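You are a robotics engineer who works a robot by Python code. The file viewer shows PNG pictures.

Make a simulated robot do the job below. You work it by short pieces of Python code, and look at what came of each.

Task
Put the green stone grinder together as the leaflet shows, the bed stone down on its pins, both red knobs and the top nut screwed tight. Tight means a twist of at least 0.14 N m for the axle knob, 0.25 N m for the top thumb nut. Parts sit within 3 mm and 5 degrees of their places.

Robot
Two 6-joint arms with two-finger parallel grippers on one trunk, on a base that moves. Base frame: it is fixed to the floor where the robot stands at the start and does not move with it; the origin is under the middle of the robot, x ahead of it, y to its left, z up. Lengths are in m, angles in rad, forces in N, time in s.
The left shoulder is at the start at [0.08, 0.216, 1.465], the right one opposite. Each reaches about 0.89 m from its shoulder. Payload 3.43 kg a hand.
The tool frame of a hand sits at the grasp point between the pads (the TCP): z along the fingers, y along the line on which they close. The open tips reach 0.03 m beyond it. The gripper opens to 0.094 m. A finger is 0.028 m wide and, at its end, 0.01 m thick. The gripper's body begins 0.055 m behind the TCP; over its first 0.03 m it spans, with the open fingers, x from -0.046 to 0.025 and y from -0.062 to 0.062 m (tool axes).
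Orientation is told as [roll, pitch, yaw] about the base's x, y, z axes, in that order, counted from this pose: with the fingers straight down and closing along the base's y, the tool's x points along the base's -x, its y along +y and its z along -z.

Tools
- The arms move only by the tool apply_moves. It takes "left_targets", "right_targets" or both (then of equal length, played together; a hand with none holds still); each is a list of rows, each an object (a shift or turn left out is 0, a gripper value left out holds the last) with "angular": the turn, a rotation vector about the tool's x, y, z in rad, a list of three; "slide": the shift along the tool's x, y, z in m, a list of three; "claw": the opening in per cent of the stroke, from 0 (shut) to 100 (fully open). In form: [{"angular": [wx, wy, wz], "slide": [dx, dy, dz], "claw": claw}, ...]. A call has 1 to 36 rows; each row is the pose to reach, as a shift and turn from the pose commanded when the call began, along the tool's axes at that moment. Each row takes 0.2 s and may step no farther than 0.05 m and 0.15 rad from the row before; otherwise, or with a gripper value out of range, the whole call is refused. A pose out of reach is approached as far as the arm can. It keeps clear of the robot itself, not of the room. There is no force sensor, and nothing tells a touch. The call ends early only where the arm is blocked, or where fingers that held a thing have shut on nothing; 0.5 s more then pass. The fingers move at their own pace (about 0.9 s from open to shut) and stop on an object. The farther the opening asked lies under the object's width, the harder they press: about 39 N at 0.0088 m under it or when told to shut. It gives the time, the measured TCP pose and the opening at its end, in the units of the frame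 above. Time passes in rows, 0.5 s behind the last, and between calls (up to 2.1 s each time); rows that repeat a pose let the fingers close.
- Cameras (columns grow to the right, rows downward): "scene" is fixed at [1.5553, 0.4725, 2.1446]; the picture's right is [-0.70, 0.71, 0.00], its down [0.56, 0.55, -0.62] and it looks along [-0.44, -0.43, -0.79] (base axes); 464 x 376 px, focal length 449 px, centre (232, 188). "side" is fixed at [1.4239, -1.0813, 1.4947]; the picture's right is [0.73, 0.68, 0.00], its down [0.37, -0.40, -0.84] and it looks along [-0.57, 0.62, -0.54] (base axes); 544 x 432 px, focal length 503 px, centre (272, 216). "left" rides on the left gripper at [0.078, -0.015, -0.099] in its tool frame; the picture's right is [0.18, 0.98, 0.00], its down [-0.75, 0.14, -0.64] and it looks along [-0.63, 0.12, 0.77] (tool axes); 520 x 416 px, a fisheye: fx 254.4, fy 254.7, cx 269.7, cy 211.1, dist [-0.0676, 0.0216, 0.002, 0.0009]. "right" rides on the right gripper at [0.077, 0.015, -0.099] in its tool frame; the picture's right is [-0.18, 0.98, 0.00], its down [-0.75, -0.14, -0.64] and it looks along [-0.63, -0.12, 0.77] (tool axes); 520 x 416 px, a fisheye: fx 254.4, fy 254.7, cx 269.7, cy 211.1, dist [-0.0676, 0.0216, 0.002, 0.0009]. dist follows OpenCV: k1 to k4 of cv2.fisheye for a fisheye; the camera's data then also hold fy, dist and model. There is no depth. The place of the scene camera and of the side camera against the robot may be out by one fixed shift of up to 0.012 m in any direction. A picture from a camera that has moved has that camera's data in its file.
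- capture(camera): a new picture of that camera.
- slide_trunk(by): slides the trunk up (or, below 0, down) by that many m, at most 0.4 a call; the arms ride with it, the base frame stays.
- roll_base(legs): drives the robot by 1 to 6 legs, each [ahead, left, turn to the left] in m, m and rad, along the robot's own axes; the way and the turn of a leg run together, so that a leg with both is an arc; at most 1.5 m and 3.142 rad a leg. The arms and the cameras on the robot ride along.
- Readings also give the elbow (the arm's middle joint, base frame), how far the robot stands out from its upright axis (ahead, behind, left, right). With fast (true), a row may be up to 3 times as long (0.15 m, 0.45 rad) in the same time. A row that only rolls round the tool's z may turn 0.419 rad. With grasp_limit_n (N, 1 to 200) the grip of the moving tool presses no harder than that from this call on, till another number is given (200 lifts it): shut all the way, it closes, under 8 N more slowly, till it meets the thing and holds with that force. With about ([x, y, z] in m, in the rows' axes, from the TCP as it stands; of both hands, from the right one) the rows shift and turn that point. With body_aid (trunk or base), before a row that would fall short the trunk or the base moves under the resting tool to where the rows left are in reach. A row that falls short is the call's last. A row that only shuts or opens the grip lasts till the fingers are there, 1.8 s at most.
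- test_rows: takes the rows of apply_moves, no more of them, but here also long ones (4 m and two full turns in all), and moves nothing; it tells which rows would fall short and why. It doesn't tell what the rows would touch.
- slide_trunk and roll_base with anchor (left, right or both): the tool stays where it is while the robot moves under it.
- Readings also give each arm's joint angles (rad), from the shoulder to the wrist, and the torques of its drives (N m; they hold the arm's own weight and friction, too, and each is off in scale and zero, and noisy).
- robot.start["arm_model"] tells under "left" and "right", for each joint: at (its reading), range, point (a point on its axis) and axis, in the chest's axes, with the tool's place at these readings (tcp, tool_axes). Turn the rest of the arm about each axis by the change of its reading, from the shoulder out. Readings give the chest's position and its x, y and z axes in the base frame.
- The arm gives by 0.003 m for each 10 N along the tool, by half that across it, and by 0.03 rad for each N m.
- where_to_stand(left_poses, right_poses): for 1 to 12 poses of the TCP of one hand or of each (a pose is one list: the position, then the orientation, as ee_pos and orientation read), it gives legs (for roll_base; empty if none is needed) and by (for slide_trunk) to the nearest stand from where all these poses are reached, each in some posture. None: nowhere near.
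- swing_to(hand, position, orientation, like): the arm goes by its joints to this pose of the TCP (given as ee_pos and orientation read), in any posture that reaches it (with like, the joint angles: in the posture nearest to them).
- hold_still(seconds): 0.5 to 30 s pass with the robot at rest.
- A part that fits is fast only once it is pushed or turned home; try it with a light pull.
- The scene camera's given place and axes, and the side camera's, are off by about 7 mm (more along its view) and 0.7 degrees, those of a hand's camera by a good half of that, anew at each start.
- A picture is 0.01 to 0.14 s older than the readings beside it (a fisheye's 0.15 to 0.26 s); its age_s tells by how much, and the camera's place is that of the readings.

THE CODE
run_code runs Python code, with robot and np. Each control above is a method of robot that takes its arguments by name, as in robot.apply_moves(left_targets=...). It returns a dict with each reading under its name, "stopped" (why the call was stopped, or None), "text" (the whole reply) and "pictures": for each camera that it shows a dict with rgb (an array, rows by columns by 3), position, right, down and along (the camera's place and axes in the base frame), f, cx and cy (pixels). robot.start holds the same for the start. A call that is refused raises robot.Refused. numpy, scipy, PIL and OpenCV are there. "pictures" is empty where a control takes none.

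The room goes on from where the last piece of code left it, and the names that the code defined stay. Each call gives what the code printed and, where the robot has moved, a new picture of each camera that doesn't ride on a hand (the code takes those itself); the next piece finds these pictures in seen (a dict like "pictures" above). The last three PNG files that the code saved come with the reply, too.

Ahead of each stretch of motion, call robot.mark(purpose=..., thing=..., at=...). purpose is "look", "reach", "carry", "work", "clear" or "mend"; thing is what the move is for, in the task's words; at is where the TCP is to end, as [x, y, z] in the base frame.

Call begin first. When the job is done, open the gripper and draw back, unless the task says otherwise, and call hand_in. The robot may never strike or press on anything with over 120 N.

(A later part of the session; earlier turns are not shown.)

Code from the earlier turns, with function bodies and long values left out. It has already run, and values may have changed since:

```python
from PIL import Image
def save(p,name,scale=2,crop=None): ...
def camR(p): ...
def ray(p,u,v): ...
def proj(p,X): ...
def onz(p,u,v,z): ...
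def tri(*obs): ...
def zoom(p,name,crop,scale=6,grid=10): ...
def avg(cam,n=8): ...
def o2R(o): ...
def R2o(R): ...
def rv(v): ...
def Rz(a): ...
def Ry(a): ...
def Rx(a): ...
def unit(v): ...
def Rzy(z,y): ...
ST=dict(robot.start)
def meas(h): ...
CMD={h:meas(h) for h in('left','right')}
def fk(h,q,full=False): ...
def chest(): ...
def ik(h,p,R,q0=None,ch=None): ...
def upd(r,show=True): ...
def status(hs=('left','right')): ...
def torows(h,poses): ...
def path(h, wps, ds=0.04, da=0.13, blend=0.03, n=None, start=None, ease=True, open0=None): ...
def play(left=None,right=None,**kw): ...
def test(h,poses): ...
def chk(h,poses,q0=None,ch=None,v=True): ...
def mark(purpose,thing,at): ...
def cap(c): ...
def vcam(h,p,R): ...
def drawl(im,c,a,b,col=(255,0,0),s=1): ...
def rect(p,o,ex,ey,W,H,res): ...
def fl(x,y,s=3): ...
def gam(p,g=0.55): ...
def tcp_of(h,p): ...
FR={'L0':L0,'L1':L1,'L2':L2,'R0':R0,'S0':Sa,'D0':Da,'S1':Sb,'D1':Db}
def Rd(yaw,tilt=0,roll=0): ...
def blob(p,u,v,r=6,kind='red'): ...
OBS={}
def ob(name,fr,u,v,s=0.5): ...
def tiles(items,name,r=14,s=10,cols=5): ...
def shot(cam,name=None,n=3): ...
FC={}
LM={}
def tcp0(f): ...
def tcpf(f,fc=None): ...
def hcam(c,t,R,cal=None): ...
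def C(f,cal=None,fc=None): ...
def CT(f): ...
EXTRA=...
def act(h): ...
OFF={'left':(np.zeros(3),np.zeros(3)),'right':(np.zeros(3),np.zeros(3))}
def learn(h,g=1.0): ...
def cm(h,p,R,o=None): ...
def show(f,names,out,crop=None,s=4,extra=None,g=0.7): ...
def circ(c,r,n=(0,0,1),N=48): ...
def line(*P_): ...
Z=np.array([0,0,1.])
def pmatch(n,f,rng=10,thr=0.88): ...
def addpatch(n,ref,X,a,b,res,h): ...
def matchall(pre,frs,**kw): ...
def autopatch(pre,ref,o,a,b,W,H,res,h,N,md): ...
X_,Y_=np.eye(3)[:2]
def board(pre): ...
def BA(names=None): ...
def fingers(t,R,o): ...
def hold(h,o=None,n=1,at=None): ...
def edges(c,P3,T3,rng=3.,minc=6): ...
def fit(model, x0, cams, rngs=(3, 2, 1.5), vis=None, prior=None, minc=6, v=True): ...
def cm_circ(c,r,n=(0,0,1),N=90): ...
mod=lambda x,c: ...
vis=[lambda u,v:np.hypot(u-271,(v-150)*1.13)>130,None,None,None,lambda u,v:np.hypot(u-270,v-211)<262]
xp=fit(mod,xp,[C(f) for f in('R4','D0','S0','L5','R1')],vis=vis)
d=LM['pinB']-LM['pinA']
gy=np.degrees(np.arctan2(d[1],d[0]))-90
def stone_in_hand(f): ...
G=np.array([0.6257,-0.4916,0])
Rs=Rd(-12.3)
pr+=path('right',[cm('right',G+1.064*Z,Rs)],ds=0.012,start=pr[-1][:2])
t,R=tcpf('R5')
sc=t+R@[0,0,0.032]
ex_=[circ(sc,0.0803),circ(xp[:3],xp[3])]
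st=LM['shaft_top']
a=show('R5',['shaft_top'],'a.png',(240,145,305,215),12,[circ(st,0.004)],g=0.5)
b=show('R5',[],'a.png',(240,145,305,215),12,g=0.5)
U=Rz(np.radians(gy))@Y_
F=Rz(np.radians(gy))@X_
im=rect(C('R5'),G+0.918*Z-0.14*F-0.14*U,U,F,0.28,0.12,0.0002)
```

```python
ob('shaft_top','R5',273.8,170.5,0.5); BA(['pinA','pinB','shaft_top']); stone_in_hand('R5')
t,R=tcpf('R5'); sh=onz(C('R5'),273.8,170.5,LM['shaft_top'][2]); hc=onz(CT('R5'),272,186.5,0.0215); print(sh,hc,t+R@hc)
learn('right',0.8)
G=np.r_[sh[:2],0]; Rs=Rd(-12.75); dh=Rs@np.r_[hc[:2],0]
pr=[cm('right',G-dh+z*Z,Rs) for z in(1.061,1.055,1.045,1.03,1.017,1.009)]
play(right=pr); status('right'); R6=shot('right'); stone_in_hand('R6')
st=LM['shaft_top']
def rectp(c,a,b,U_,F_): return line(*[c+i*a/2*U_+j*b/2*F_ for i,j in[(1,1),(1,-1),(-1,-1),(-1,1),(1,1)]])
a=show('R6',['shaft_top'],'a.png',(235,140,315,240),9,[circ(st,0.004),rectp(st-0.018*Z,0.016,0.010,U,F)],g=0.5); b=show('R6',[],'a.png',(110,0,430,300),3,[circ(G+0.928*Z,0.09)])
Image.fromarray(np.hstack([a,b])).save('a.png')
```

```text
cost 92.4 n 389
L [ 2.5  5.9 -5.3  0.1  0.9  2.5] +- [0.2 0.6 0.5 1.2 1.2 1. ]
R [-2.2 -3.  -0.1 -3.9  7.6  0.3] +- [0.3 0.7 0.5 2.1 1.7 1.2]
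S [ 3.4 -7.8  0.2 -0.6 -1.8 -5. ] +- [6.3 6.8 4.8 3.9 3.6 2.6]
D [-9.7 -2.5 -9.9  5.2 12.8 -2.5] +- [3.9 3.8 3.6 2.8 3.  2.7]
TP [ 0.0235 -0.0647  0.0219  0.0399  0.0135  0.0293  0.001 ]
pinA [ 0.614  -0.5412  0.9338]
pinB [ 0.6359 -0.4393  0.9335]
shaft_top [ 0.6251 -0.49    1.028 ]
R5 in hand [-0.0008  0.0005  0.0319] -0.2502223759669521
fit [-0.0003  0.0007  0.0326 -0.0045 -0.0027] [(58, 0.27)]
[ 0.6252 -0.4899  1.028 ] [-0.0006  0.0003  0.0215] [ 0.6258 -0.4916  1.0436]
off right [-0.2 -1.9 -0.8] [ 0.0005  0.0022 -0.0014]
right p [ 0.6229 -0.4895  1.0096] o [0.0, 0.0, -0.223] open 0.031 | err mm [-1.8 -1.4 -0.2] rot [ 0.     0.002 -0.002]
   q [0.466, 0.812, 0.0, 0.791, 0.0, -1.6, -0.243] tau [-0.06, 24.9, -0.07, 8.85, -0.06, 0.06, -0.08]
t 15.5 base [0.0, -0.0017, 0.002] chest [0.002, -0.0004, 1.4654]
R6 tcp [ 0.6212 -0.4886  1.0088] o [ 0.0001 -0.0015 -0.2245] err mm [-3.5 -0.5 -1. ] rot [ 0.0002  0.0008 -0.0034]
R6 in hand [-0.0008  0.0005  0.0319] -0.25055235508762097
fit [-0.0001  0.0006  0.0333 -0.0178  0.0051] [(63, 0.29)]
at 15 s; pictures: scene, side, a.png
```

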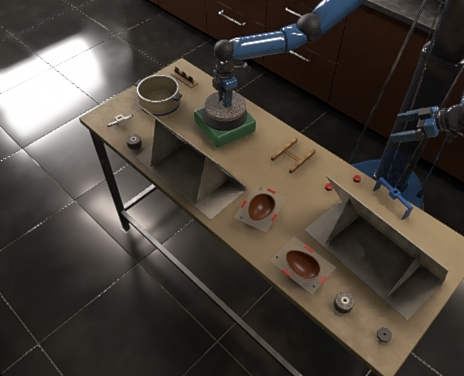

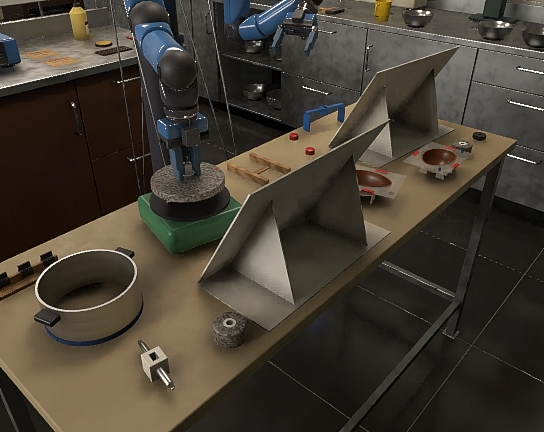

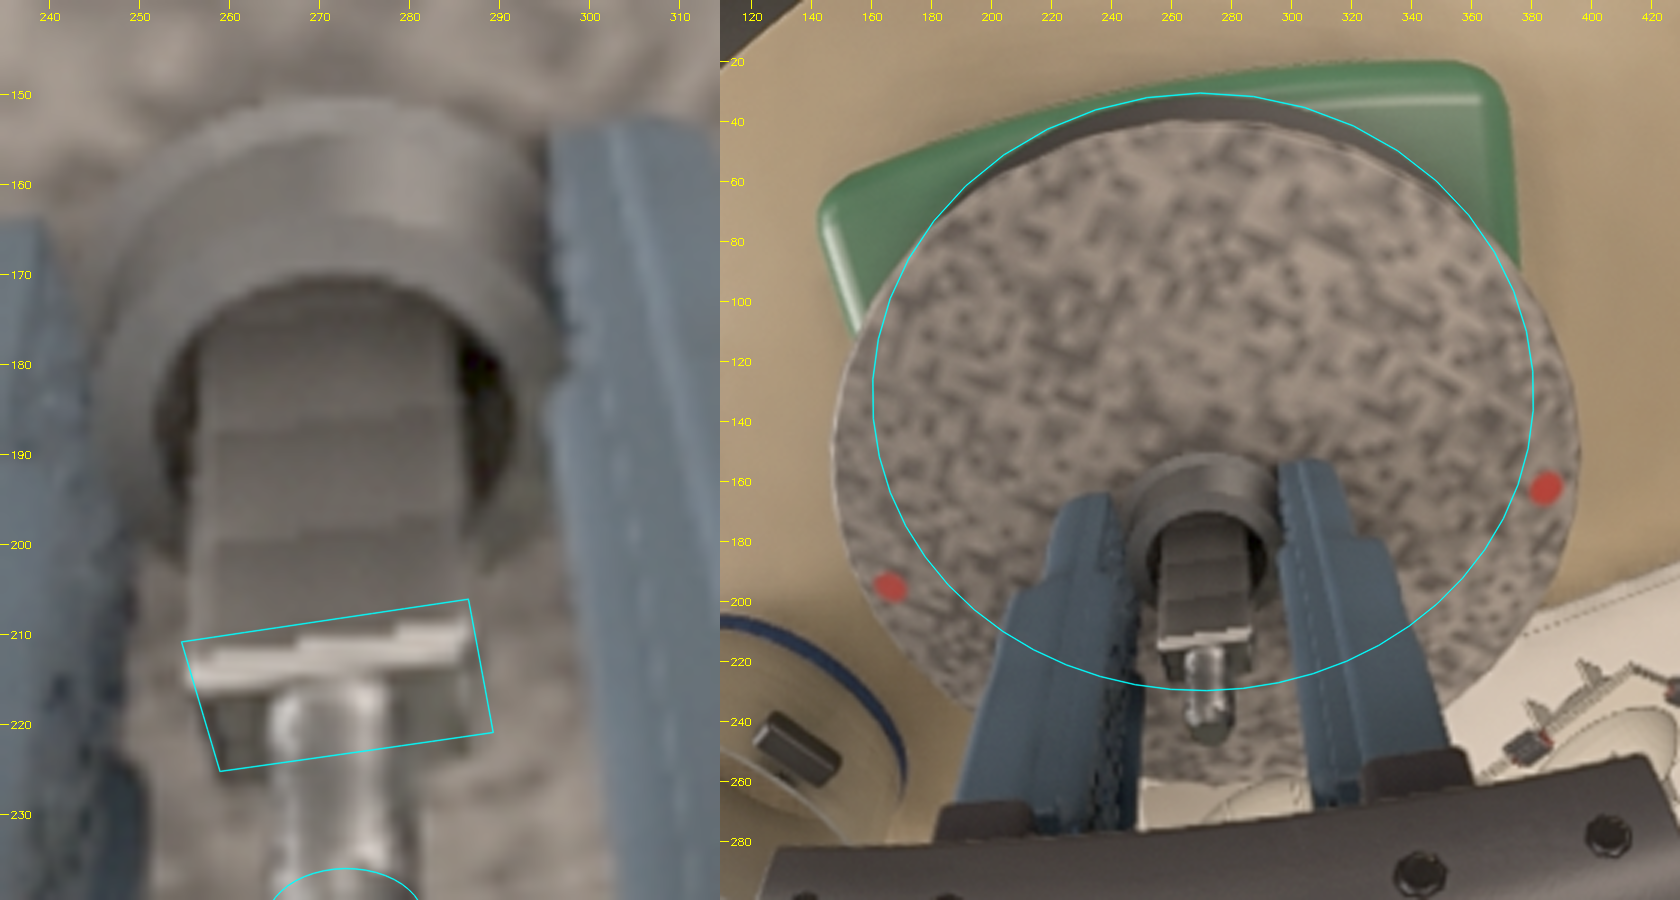

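```python
for f in('R5','R6'):
    c=C(f); x=fit(lambda x,c:cm_circ([x[0],x[1],0.928],0.09,N=360),G[:2],[c],vis=[lambda u,v:(v<60)&(u>222)&(u<322)])
    t,R=tcpf(f); print(f,'platter-hub',(x-(t+R@[-0.0006,0.0004,0.048])[:2])*1000)
    # base front edge
    def me(x,c):
        Ux=Rz(x[0])@Y_; Fx=Rz(x[0])@X_; s=np.linspace(-0.065,0.065,60)[:,None]; return G+0.91*Z-x[1]*Fx+s*Ux,np.tile(Ux,(60,1))
    x=fit(me,[np.radians(-13),0.0925],[c],vis=[lambda u,v:(u<225)|(u>290)]); print(np.degrees(x[0]),np.degrees(R2o(R)[2]))
a=show('R6',['shaft_top'],'a.png',(245,195,300,255),12,[circ(st,0.004)],g=0.5); b=show('R6',[],'a.png',(245,195,300,255),12,g=0.5); Image.fromarray(np.hstack([a,b])).save('a.png')
```

```text
fit [ 0.6277 -0.49  ] [(60, 0.09)]
R5 platter-hub [1.9498 1.4389]
fit [-0.229   0.0923] [(32, 0.2)]
-13.122373880483067 -12.412400768743705
fit [ 0.626  -0.4897] [(44, 0.1)]
R6 platter-hub [ 3.234  -0.9585]
fit [-0.2325  0.0938] [(38, 0.31)]
-13.319849733391367 -12.819478012689265
at 15 s; pictures: a.png
```

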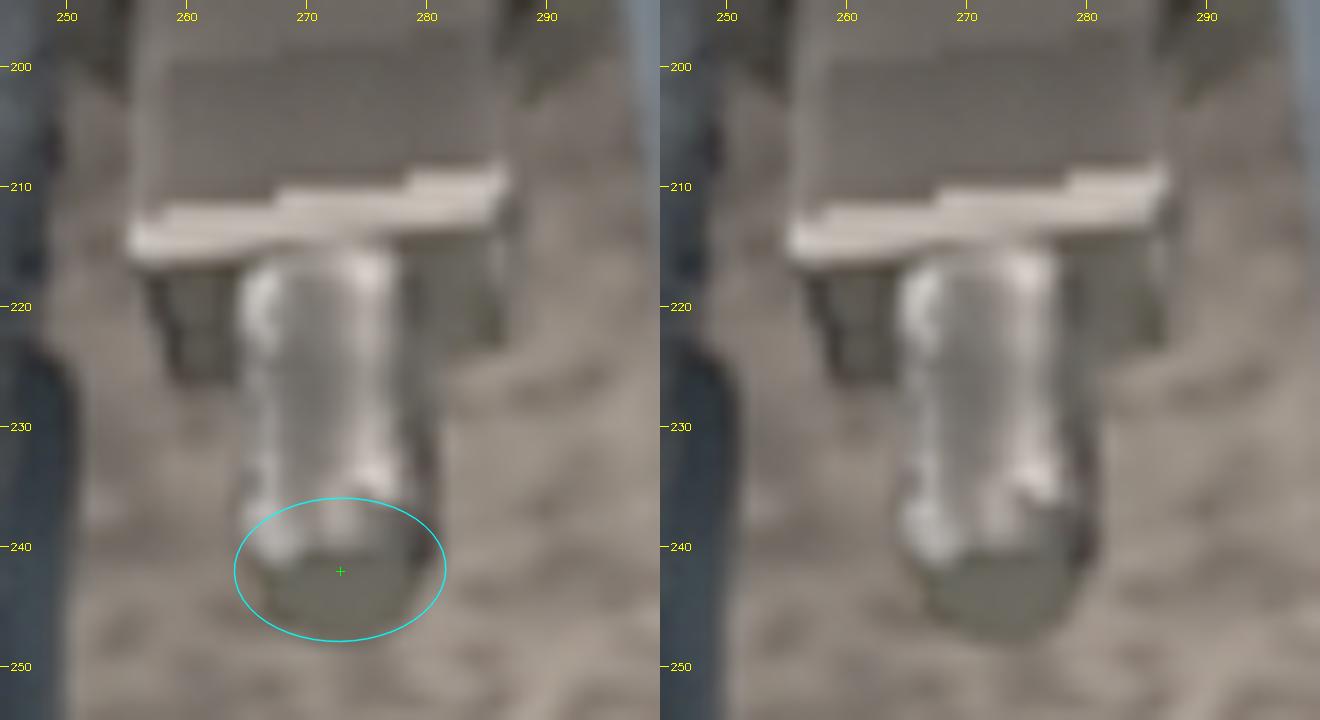

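```python
p,R=CMD['right']; d=np.array([0.0025,-0.0009,0])
play(right=[(p+d-0.002*Z,R),(p+d-0.006*Z,R),(p+d-0.013*Z,R)]); status('right'); R7=shot('right'); stone_in_hand('R7')
f='R7';c=C(f); x=fit(lambda x,c:cm_circ([x[0],x[1],0.928],0.09,N=360),G[:2],[c],vis=[lambda u,v:(v<60)&(u>222)&(u<322)]); t,R=tcpf(f); print(f,'platter-hub',(x-(t+R@[-0.0006,0.0004,0.048])[:2])*1000)
show('R7',['shaft_top'],'a.png',(110,0,430,300),3,[circ(G+0.928*Z,0.09)])
```

```text
right p [ 0.6253 -0.4893  0.9947] o [0.0, 0.001, -0.223] open 0.031 | err mm [-1.9 -0.3 -2.1] rot [ 0.001  0.003 -0.002]
   q [0.466, 0.834, 0.0, 0.705, 0.0, -1.539, -0.241] tau [-0.45, 25.45, -0.27, 9.07, -0.01, 0.01, 0.01]
t 16.3 base [0.0, -0.0017, 0.002] chest [0.002, -0.0005, 1.4654]
R7 tcp [ 0.6256 -0.4917  0.9961] o [ 0.      0.0016 -0.2251] err mm [-1.6 -2.7 -0.8] rot [ 0.0008  0.0038 -0.004 ]
R7 in hand [-0.0008  0.0004  0.0319] -0.24992712202312192
fit [-0.0001  0.0005  0.0332 -0.0145  0.0091] [(59, 0.26)]
fit [ 0.6268 -0.4898] [(41, 0.1)]
R7 platter-hub [0.7329 0.3671]
at 16 s; pictures: scene, side, a.png
```

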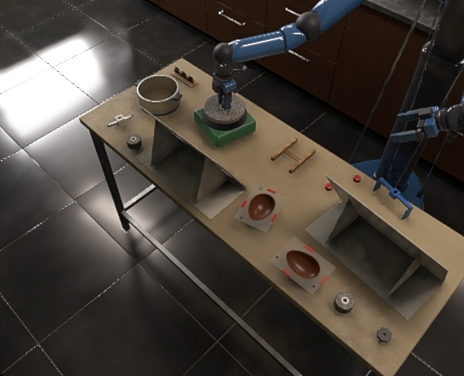

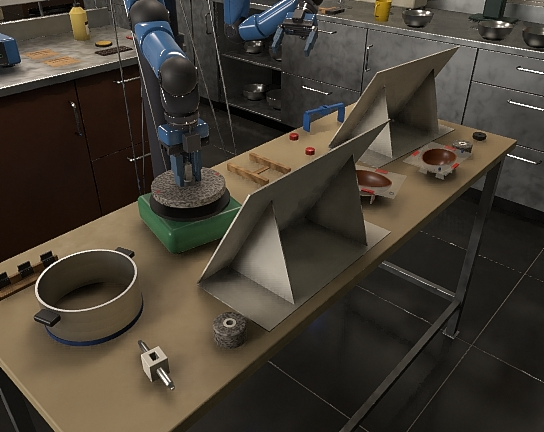

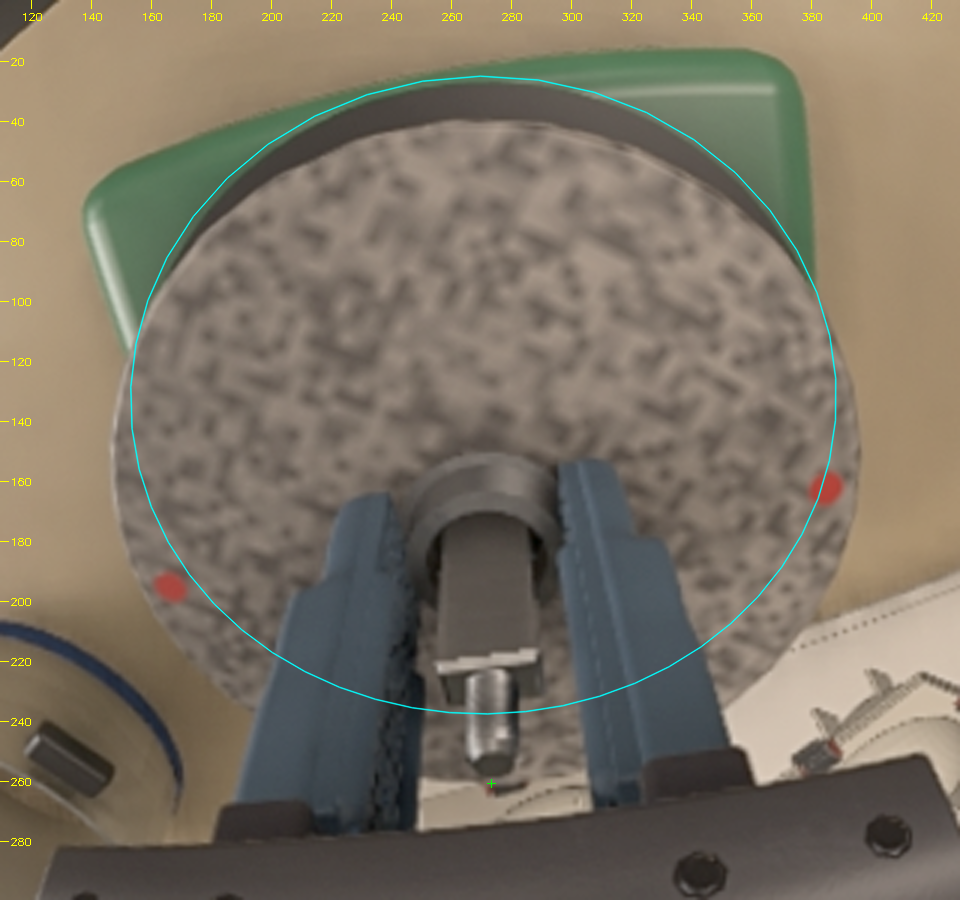

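```python
r=robot.capture(camera='right'); print({k:v for k,v in r.items() if k!='pictures'}, r['pictures']['right']['age_s'])
R8=shot('right')
a=show('R7',['shaft_top'],'a.png',(200,10,340,280),4,[circ(G+0.928*Z,0.09)]); b=show('R8',['shaft_top'],'a.png',(200,10,340,280),4,[circ(G+0.928*Z,0.09)]); Image.fromarray(np.hstack([a,b])).save('a.png')
```

```text
{'stopped': None, 'text': 'taken', 'taken': ''} 0.203
R8 tcp [ 0.6256 -0.4917  0.9961] o [ 0.      0.0016 -0.2251] err mm [-1.6 -2.7 -0.8] rot [ 0.0008  0.0038 -0.004 ]
at 16 s; pictures: a.png
```

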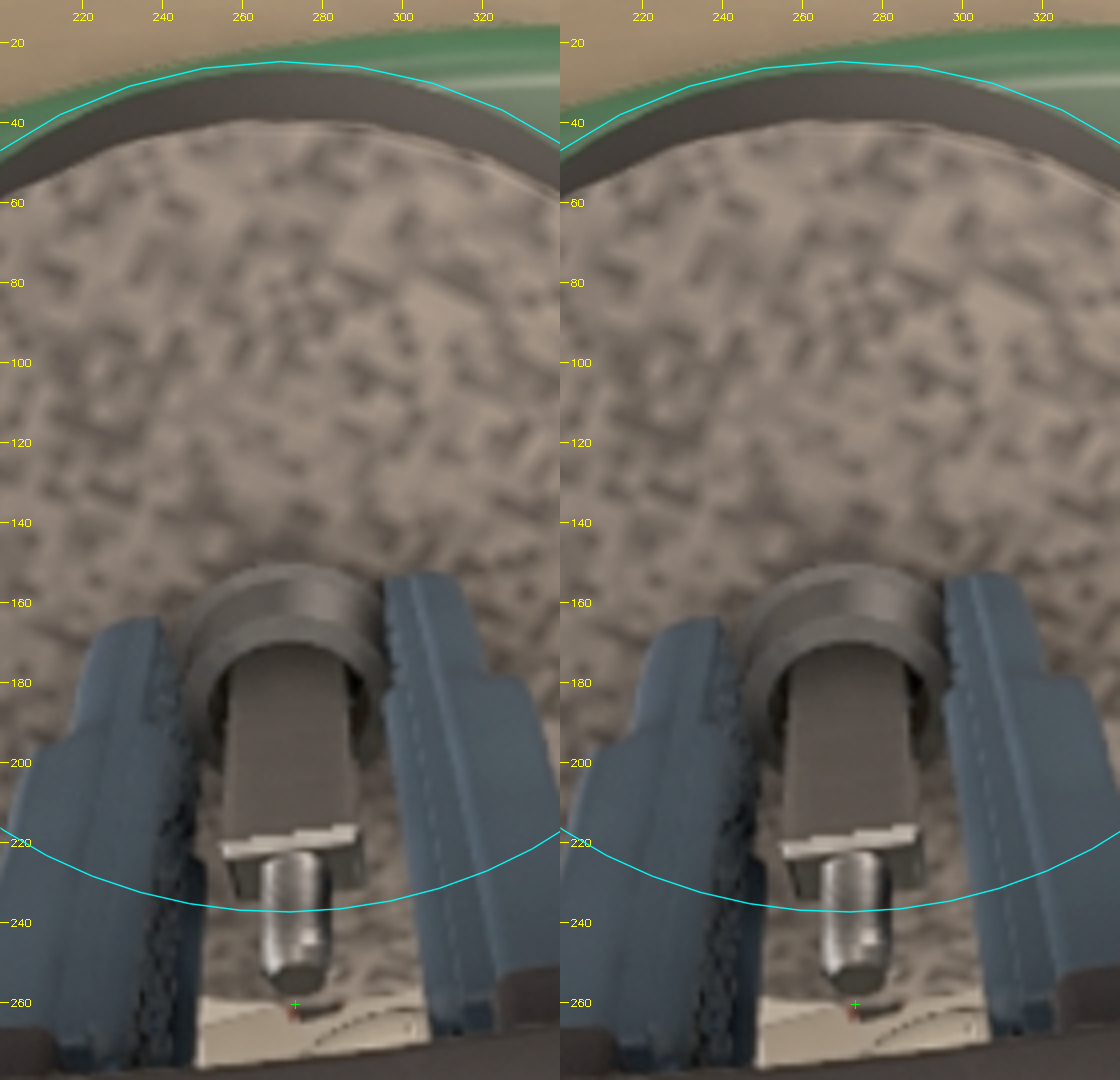

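```python
upd(robot.hold_still(seconds=0.5)); status('right'); del FR['R8']
R8=shot('right')
a=show('R7',['shaft_top'],'a.png',(200,10,340,280),3,[circ(G+0.928*Z,0.09)]); b=show('R8',['shaft_top'],'a.png',(200,10,340,280),3,[circ(G+0.928*Z,0.09)]); Image.fromarray(np.hstack([a,b])).save('a.png')
print({f:(d*1000).round(1) for f,d in FC.items()})
```

```text
right p [ 0.6265 -0.4898  0.9954] o [0.0, 0.0, -0.223] open 0.031 | err mm [-0.7 -0.8 -1.4] rot [ 0.     0.002 -0.002]
   q [0.466, 0.834, 0.0, 0.707, 0.0, -1.541, -0.241] tau [-0.35, 25.31, -0.09, 8.8, 0.01, 0.06, -0.01]
t 16.8 base [0.0, -0.0017, 0.002] chest [0.0019, -0.0004, 1.4654]
R8 tcp [ 0.6257 -0.4915  0.9966] o [-0.0002  0.0011 -0.2249] err mm [-1.4 -2.5 -0.2] rot [ 0.0006  0.0033 -0.0038]
{'L0': array([ 0.5,  0.7,  0.9,  0.7, -1.1, -1.2]), 'L1': array([-0.2, -2.8, -1.5, -4.9,  2.9,  3.7]), 'L2': array([-0.4,  1.6,  0.1,  5.6,  0.6, -5.4]), 'L3': array([ 0.2,  0.1, -0.1, -0.6,  0.1,  3. ]), 'R0': array([-0.2,  0.1, -0. , -0. ,  0.2,  0.5]), 'R1': array([ 0.2, -0.1, -0.1, -0.3,  0. ,  0.2]), 'R2': array([-0.5,  0.2, -0.3,  0.1,  0.2, -0.6]), 'L5': array([ 0. , -0.2,  0.1, -0.3, -0.4, -0.2]), 'R3': array([ 0.6, -0. ,  0. , -0.1, -0.2,  0.2]), 'R4': array([-0.5, -0.1, -0.4, -0.1,  0.2, -0.5]), 'L6': array([ 0.1, -0.4,  0.2,  0. , -0.2, -0.3]), 'R5': array([ 0.2, -0.2,  1.1,  1. , -1.3, -0.1])}
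at 17 s; pictures: scene, side, a.png
```

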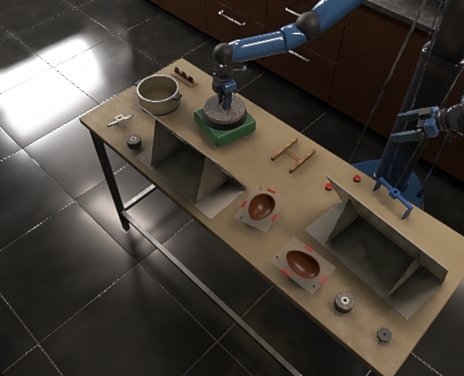

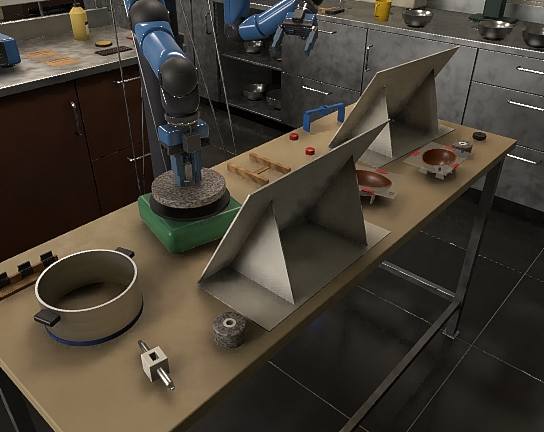

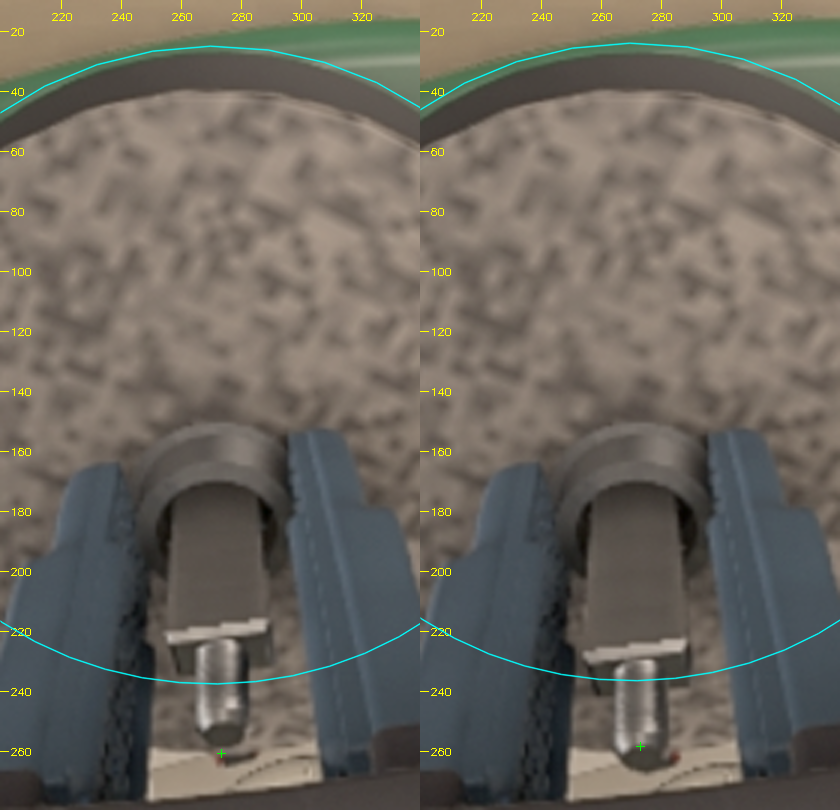

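```python
STALE={'L1','L2','L3','R1','R2','R4','R5','R6','R7'}
def settle(): 
    old={h:(ST[h+'_ee_pos'],ST[h+'_orientation']) for h in('left','right')}; upd(robot.hold_still(seconds=0.5))
p,R=CMD['right']
play(right=[(p-dz*Z,R) for dz in(0.006,0.012,0.016,0.019,0.021,0.022)]); settle(); status('right'); R9=shot('right'); stone_in_hand('R9'); shot('left'); shot('side')
G=np.array([0.6260,-0.4902,0])
ex_=[circ(G+0.944*Z,0.0803),circ(G+0.928*Z,0.09)]
show('R9',['shaft_top'],'a.png',(110,0,430,300),3,ex_)
a=show('L7',[],'b.png',(210,105,300,165),10,ex_[:1]); b=show('D6',[],'b.png',(145,165,235,225),10,ex_[:1])
Image.fromarray(np.hstack([a,b])).save('b.png')
```

```text
right p [ 0.6249 -0.4891  0.9758] o [-0.001, 0.0, -0.223] open 0.0308 | err mm [-2.3 -0.1  1. ] rot [-0.001  0.002 -0.002]
   q [0.464, 0.866, 0.0, 0.581, -0.002, -1.447, -0.241] tau [-0.58, 21.69, -0.05, 6.29, 0.22, -0.04, 0.0]
t 18.7 base [0.0, -0.0017, 0.002] chest [0.0004, -0.0016, 1.4647]
R9 tcp [ 0.6251 -0.4905  0.9773] o [-0.0007 -0.0013 -0.2231] err mm [-2.1 -1.5  2.5] rot [-0.0005  0.0011 -0.002 ]
R9 in hand [-0.0008  0.0004  0.0319] -0.2146259160459181
fit [-0.0001  0.0004  0.0328 -0.0009  0.0094] [(63, 0.29)]
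L7 tcp [0.4024 0.1199 1.1211] o [ 0.0003 -0.9559 -1.2235] err mm [ 2.4 -0.1  1.1] rot [ 0.0038  0.0012 -0.0015]
D6
at 19 s; pictures: scene, side, a.png, b.png
```

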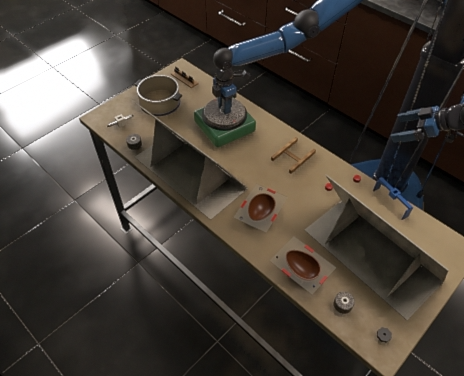

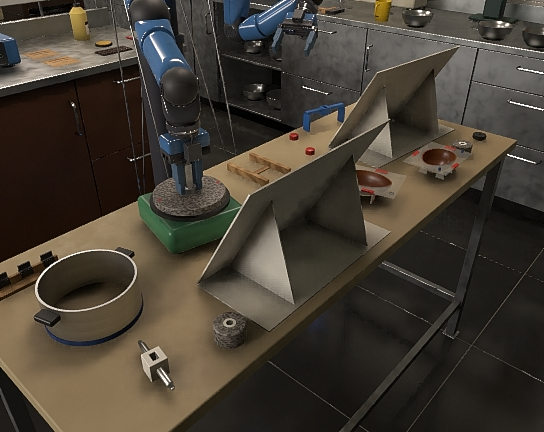

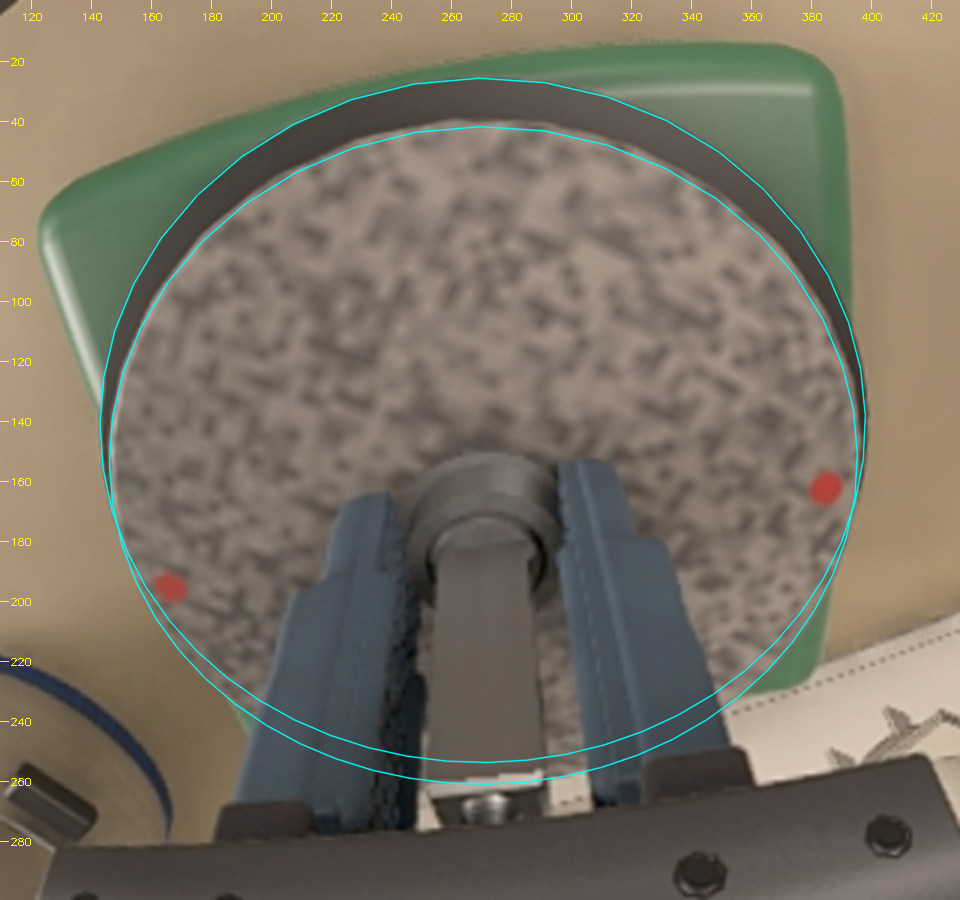

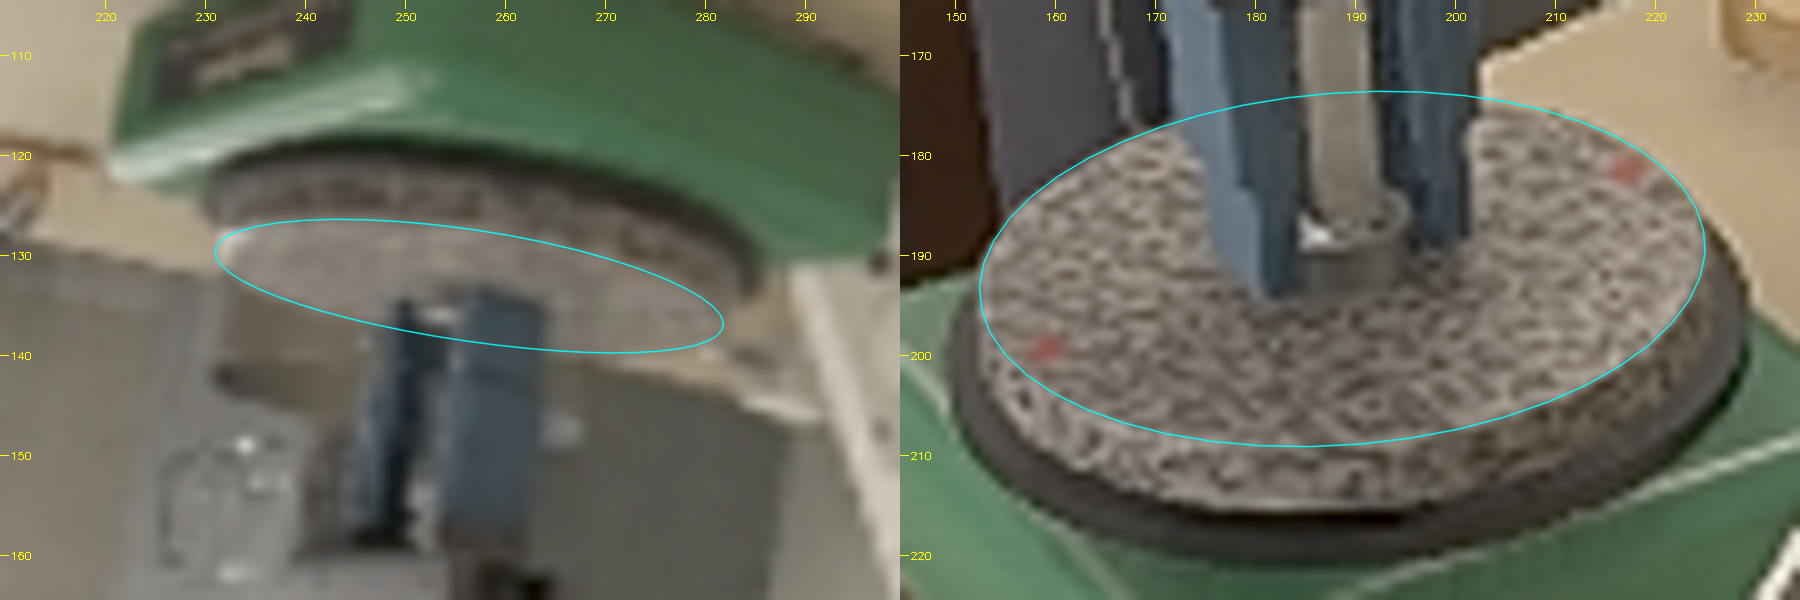

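```python
import inspect
for n in('axle','axleE1','axleE2','rollerR','rollerL','nut','knob1','knob2','scraper','eg_tl','eg_tr','eg_bl'): print(n,LM[n])
print('anchor',[onz(C('R1'),396,31,z) for z in(0.15,0.25)])
def chs(x,y,hd,z=1.4635): return np.array([x,y,z]),Rz(np.radians(hd))
W1=chs(0.25,-0.58,0)
print(ik('right',[0.914,-0.807,0.89],Rd(-10.5,20),ch=W1)); print(ik('right',[0.626,-0.49,1.08],Rd(76.8,20),ch=W1)); print(ik('right',[0.626,-0.49,0.99],Rd(76.8,20),ch=W1))
print(ik('right',[0.94,-0.68,0.89],Rd(40,30),ch=W1))
p,R=CMD['right']
pr=[(p,R,0.055)]+path('right',[(p+0.095*Z,R,0.06),([0.53,-0.26,1.10],Rd(-10.5,20),0.07)],ds=0.035,blend=0.02,open0=0.055); chk('right',pr); print(test('right',pr))
pL=path('left',[([0.37,0.33,1.05],Rd(-20,28))],n=len(pr)); chk('left',pL)
```

```text
axle [ 0.913  -0.8076  0.8855]
axleE1 [ 0.9703 -0.8181  0.868 ]
axleE2 [ 0.8562 -0.7966  0.8693]
rollerR [ 0.9467 -0.674   0.8857]
rollerL [0.9112 0.3131 0.8858]
nut [0.9072 0.4536 0.8704]
knob1 [0.4737 0.054  0.8635]
knob2 [0.5791 0.0041 0.8635]
scraper [0.4768 0.203  0.9182]
eg_tl [ 0.9379 -0.1997  1.1164]
eg_tr [ 0.952  -0.6317  1.1164]
eg_bl [ 0.7885 -0.2018  0.8551]
anchor [array([0.179 , 0.1703, 0.15  ]), array([0.2101, 0.1276, 0.25  ])]
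(array([-0.0028,  0.4987,  0.    ,  0.9333, -0.0715, -1.0897,  0.2081]), 2.6817892669928055e-14)
(array([-0.7027,  0.1515,  0.    ,  2.065 ,  0.2189, -1.9242, -0.5313]), 6.010545662174052e-15)
(array([-0.7028,  0.0561,  0.    ,  1.8792,  0.2057, -1.6493, -0.5918]), 1.1153267582209099e-12)
(array([-0.0933,  0.6091,  0.    ,  0.6922,  0.3735, -0.8933, -0.7804]), 1.1664835219162114e-12)
right 12 maxerr 0.0 qmin [ 0.08  0.22  0.    0.57 -0.04 -1.94 -0.24] qmax [ 0.46  0.87  0.    2.05  0.02 -1.43  0.09] qend [ 0.08  0.22  0.    2.05 -0.04 -1.91  0.09] maxstep 0.21
every row is in reach
left 12 maxerr 0.0 qmin [ 0.26 -0.24  0.    2.29  0.41 -1.83 -1.04] qmax [ 0.64 -0.17  0.    2.36  0.97 -1.79 -0.83] qend [ 0.64 -0.22  0.    2.32  0.41 -1.79 -0.83] maxstep 0.06
at 19 s; pictures: scene, side
```

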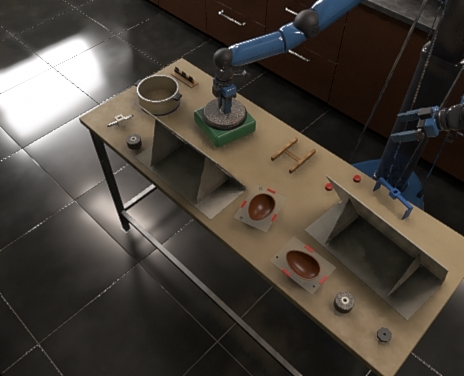

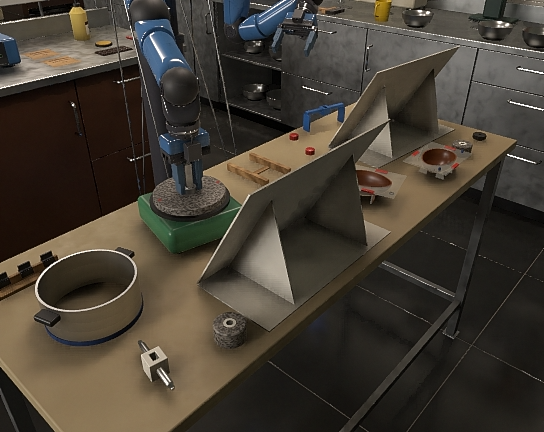

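```python
W1=chs(0.24,-0.56,0); print(ik('right',[0.626,-0.49,1.085],Rd(76.8,20),ch=W1), ik('right',[0.945,-0.675,0.885],Rd(40,30),ch=W1))
pL=hold('left')+path('left',[([0.37,0.33,1.05],Rd(-20,28))],n=len(pr)-1)
mark('clear','bed stone',pr[-1][0]); play(left=pL,right=pr)
def drive(wps,**kw):
    x,y,h=ST['robot x, y, heading']; b0=(x,y,h); legs=[]
    for X,Y,H in wps:
        H=np.radians(H); d=Rz(-h)[:2,:2]@[X-x,Y-y]; a=H-h
        if abs(a)>1e-3:
            V=np.array([[np.sin(a),-(1-np.cos(a))],[1-np.cos(a),np.sin(a)]])/a; d=np.linalg.solve(V,d) if ARC else d
        legs.append([float(d[0]),float(d[1]),float(a)]); x,y,h=X,Y,H
    print('legs',np.round(legs,3).tolist())
    r=upd(robot.roll_base(legs=legs,**kw))
    for hh in('left','right'): CMD[hh]=meas(hh); OFF[hh]=(np.zeros(3),np.zeros(3))
    return r
ARC=True
mark('reach','axle block',[0.913,-0.807,0.89]); r=drive([(0.24,-0.56,0)]); print(r['text'])
settle(); status(); R10=shot('right'); L8=shot('left'); shot('side')
show('R10',['axle','rollerR','axleE1','axleE2','shaft_top'],'a.png',None,3); show('L8',['shaft_top'],'b.png',None,3,[circ(G+0.944*Z,0.0803)])
```

```text
(array([-0.6428,  0.1475,  0.    ,  2.0886,  0.2393, -1.9541, -0.5762]), 5.1483351449257177e-14) (array([-0.0634,  0.7234,  0.    ,  0.4604,  0.4277, -0.796 , -0.8765]), 1.3220024068513133e-08)
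legs [[0.239, -0.559, -0.002]]
clock: 26.9
left_ee_pos: [0.6104, -0.2256, 1.0514]
left_orientation: [0.0, -0.487, -0.341]
left_opening: 0.094
left_joint angles: [0.637, -0.223, 0.0, 2.327, 0.414, -1.798, -0.831]
left_joint torques: [-1.48, 4.39, -1.65, 7.0, 0.48, 0.31, 0.03]
left_elbow: [0.2894, -0.3703, 1.1048]
right_ee_pos: [0.7741, -0.8157, 1.0997]
right_orientation: [0.002, -0.352, -0.174]
right_opening: 0.0699
right_joint angles: [0.086, 0.211, 0.0, 2.047, -0.033, -1.911, 0.079]
right_joint torques: [-0.49, 11.19, -0.27, 6.19, -0.12, 0.38, 0.02]
right_elbow: [0.4373, -0.7835, 1.1158]
trunk travel left (down, up): [-0.796, 0.044]
robot x, y, heading: [0.2392, -0.5624, 0.007]
stands out: [0.559, 0.369, 0.422, 0.356]
chest position: [0.2437, -0.558, 1.4642]
chest axes: [[1.0, 0.0063, 0.0006], [-0.0063, 1.0, -0.0013], [-0.0006, 0.0013, 1.0]]
left p [ 0.6116 -0.226   1.0511] o [0.002, -0.487, -0.343] open 0.094 | err mm [ 1.2 -0.4 -0.3] rot [ 0.002 -0.001 -0.001]
   q [0.637, -0.223, 0.0, 2.327, 0.414, -1.798, -0.831] tau [-1.71, 4.83, -0.73, 6.94, 0.49, 0.43, 0.08]
right p [ 0.7755 -0.8174  1.0988] o [0.002, -0.352, -0.174] open 0.0699 | err mm [ 1.4 -1.7 -0.9] rot [0. 0. 0.]
   q [0.086, 0.211, 0.0, 2.047, -0.033, -1.911, 0.079] tau [-0.3, 11.47, -0.06, 5.83, 0.03, 0.36, -0.02]
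t 27.4 base [0.2393, -0.5626, 0.007] chest [0.2435, -0.5586, 1.465]
R10 tcp [ 0.7729 -0.8166  1.0991] o [ 0.0021 -0.35   -0.1749] err mm [-1.2 -0.9 -0.6] rot [ 0.0004  0.002  -0.0009]
L8 tcp [ 0.6118 -0.2267  1.0509] o [ 0.0016 -0.4889 -0.3429] err mm [ 1.4 -1.1 -0.5] rot [ 0.0007 -0.0023 -0.0012]
D7
at 27 s; pictures: scene, side, a.png, b.png
```

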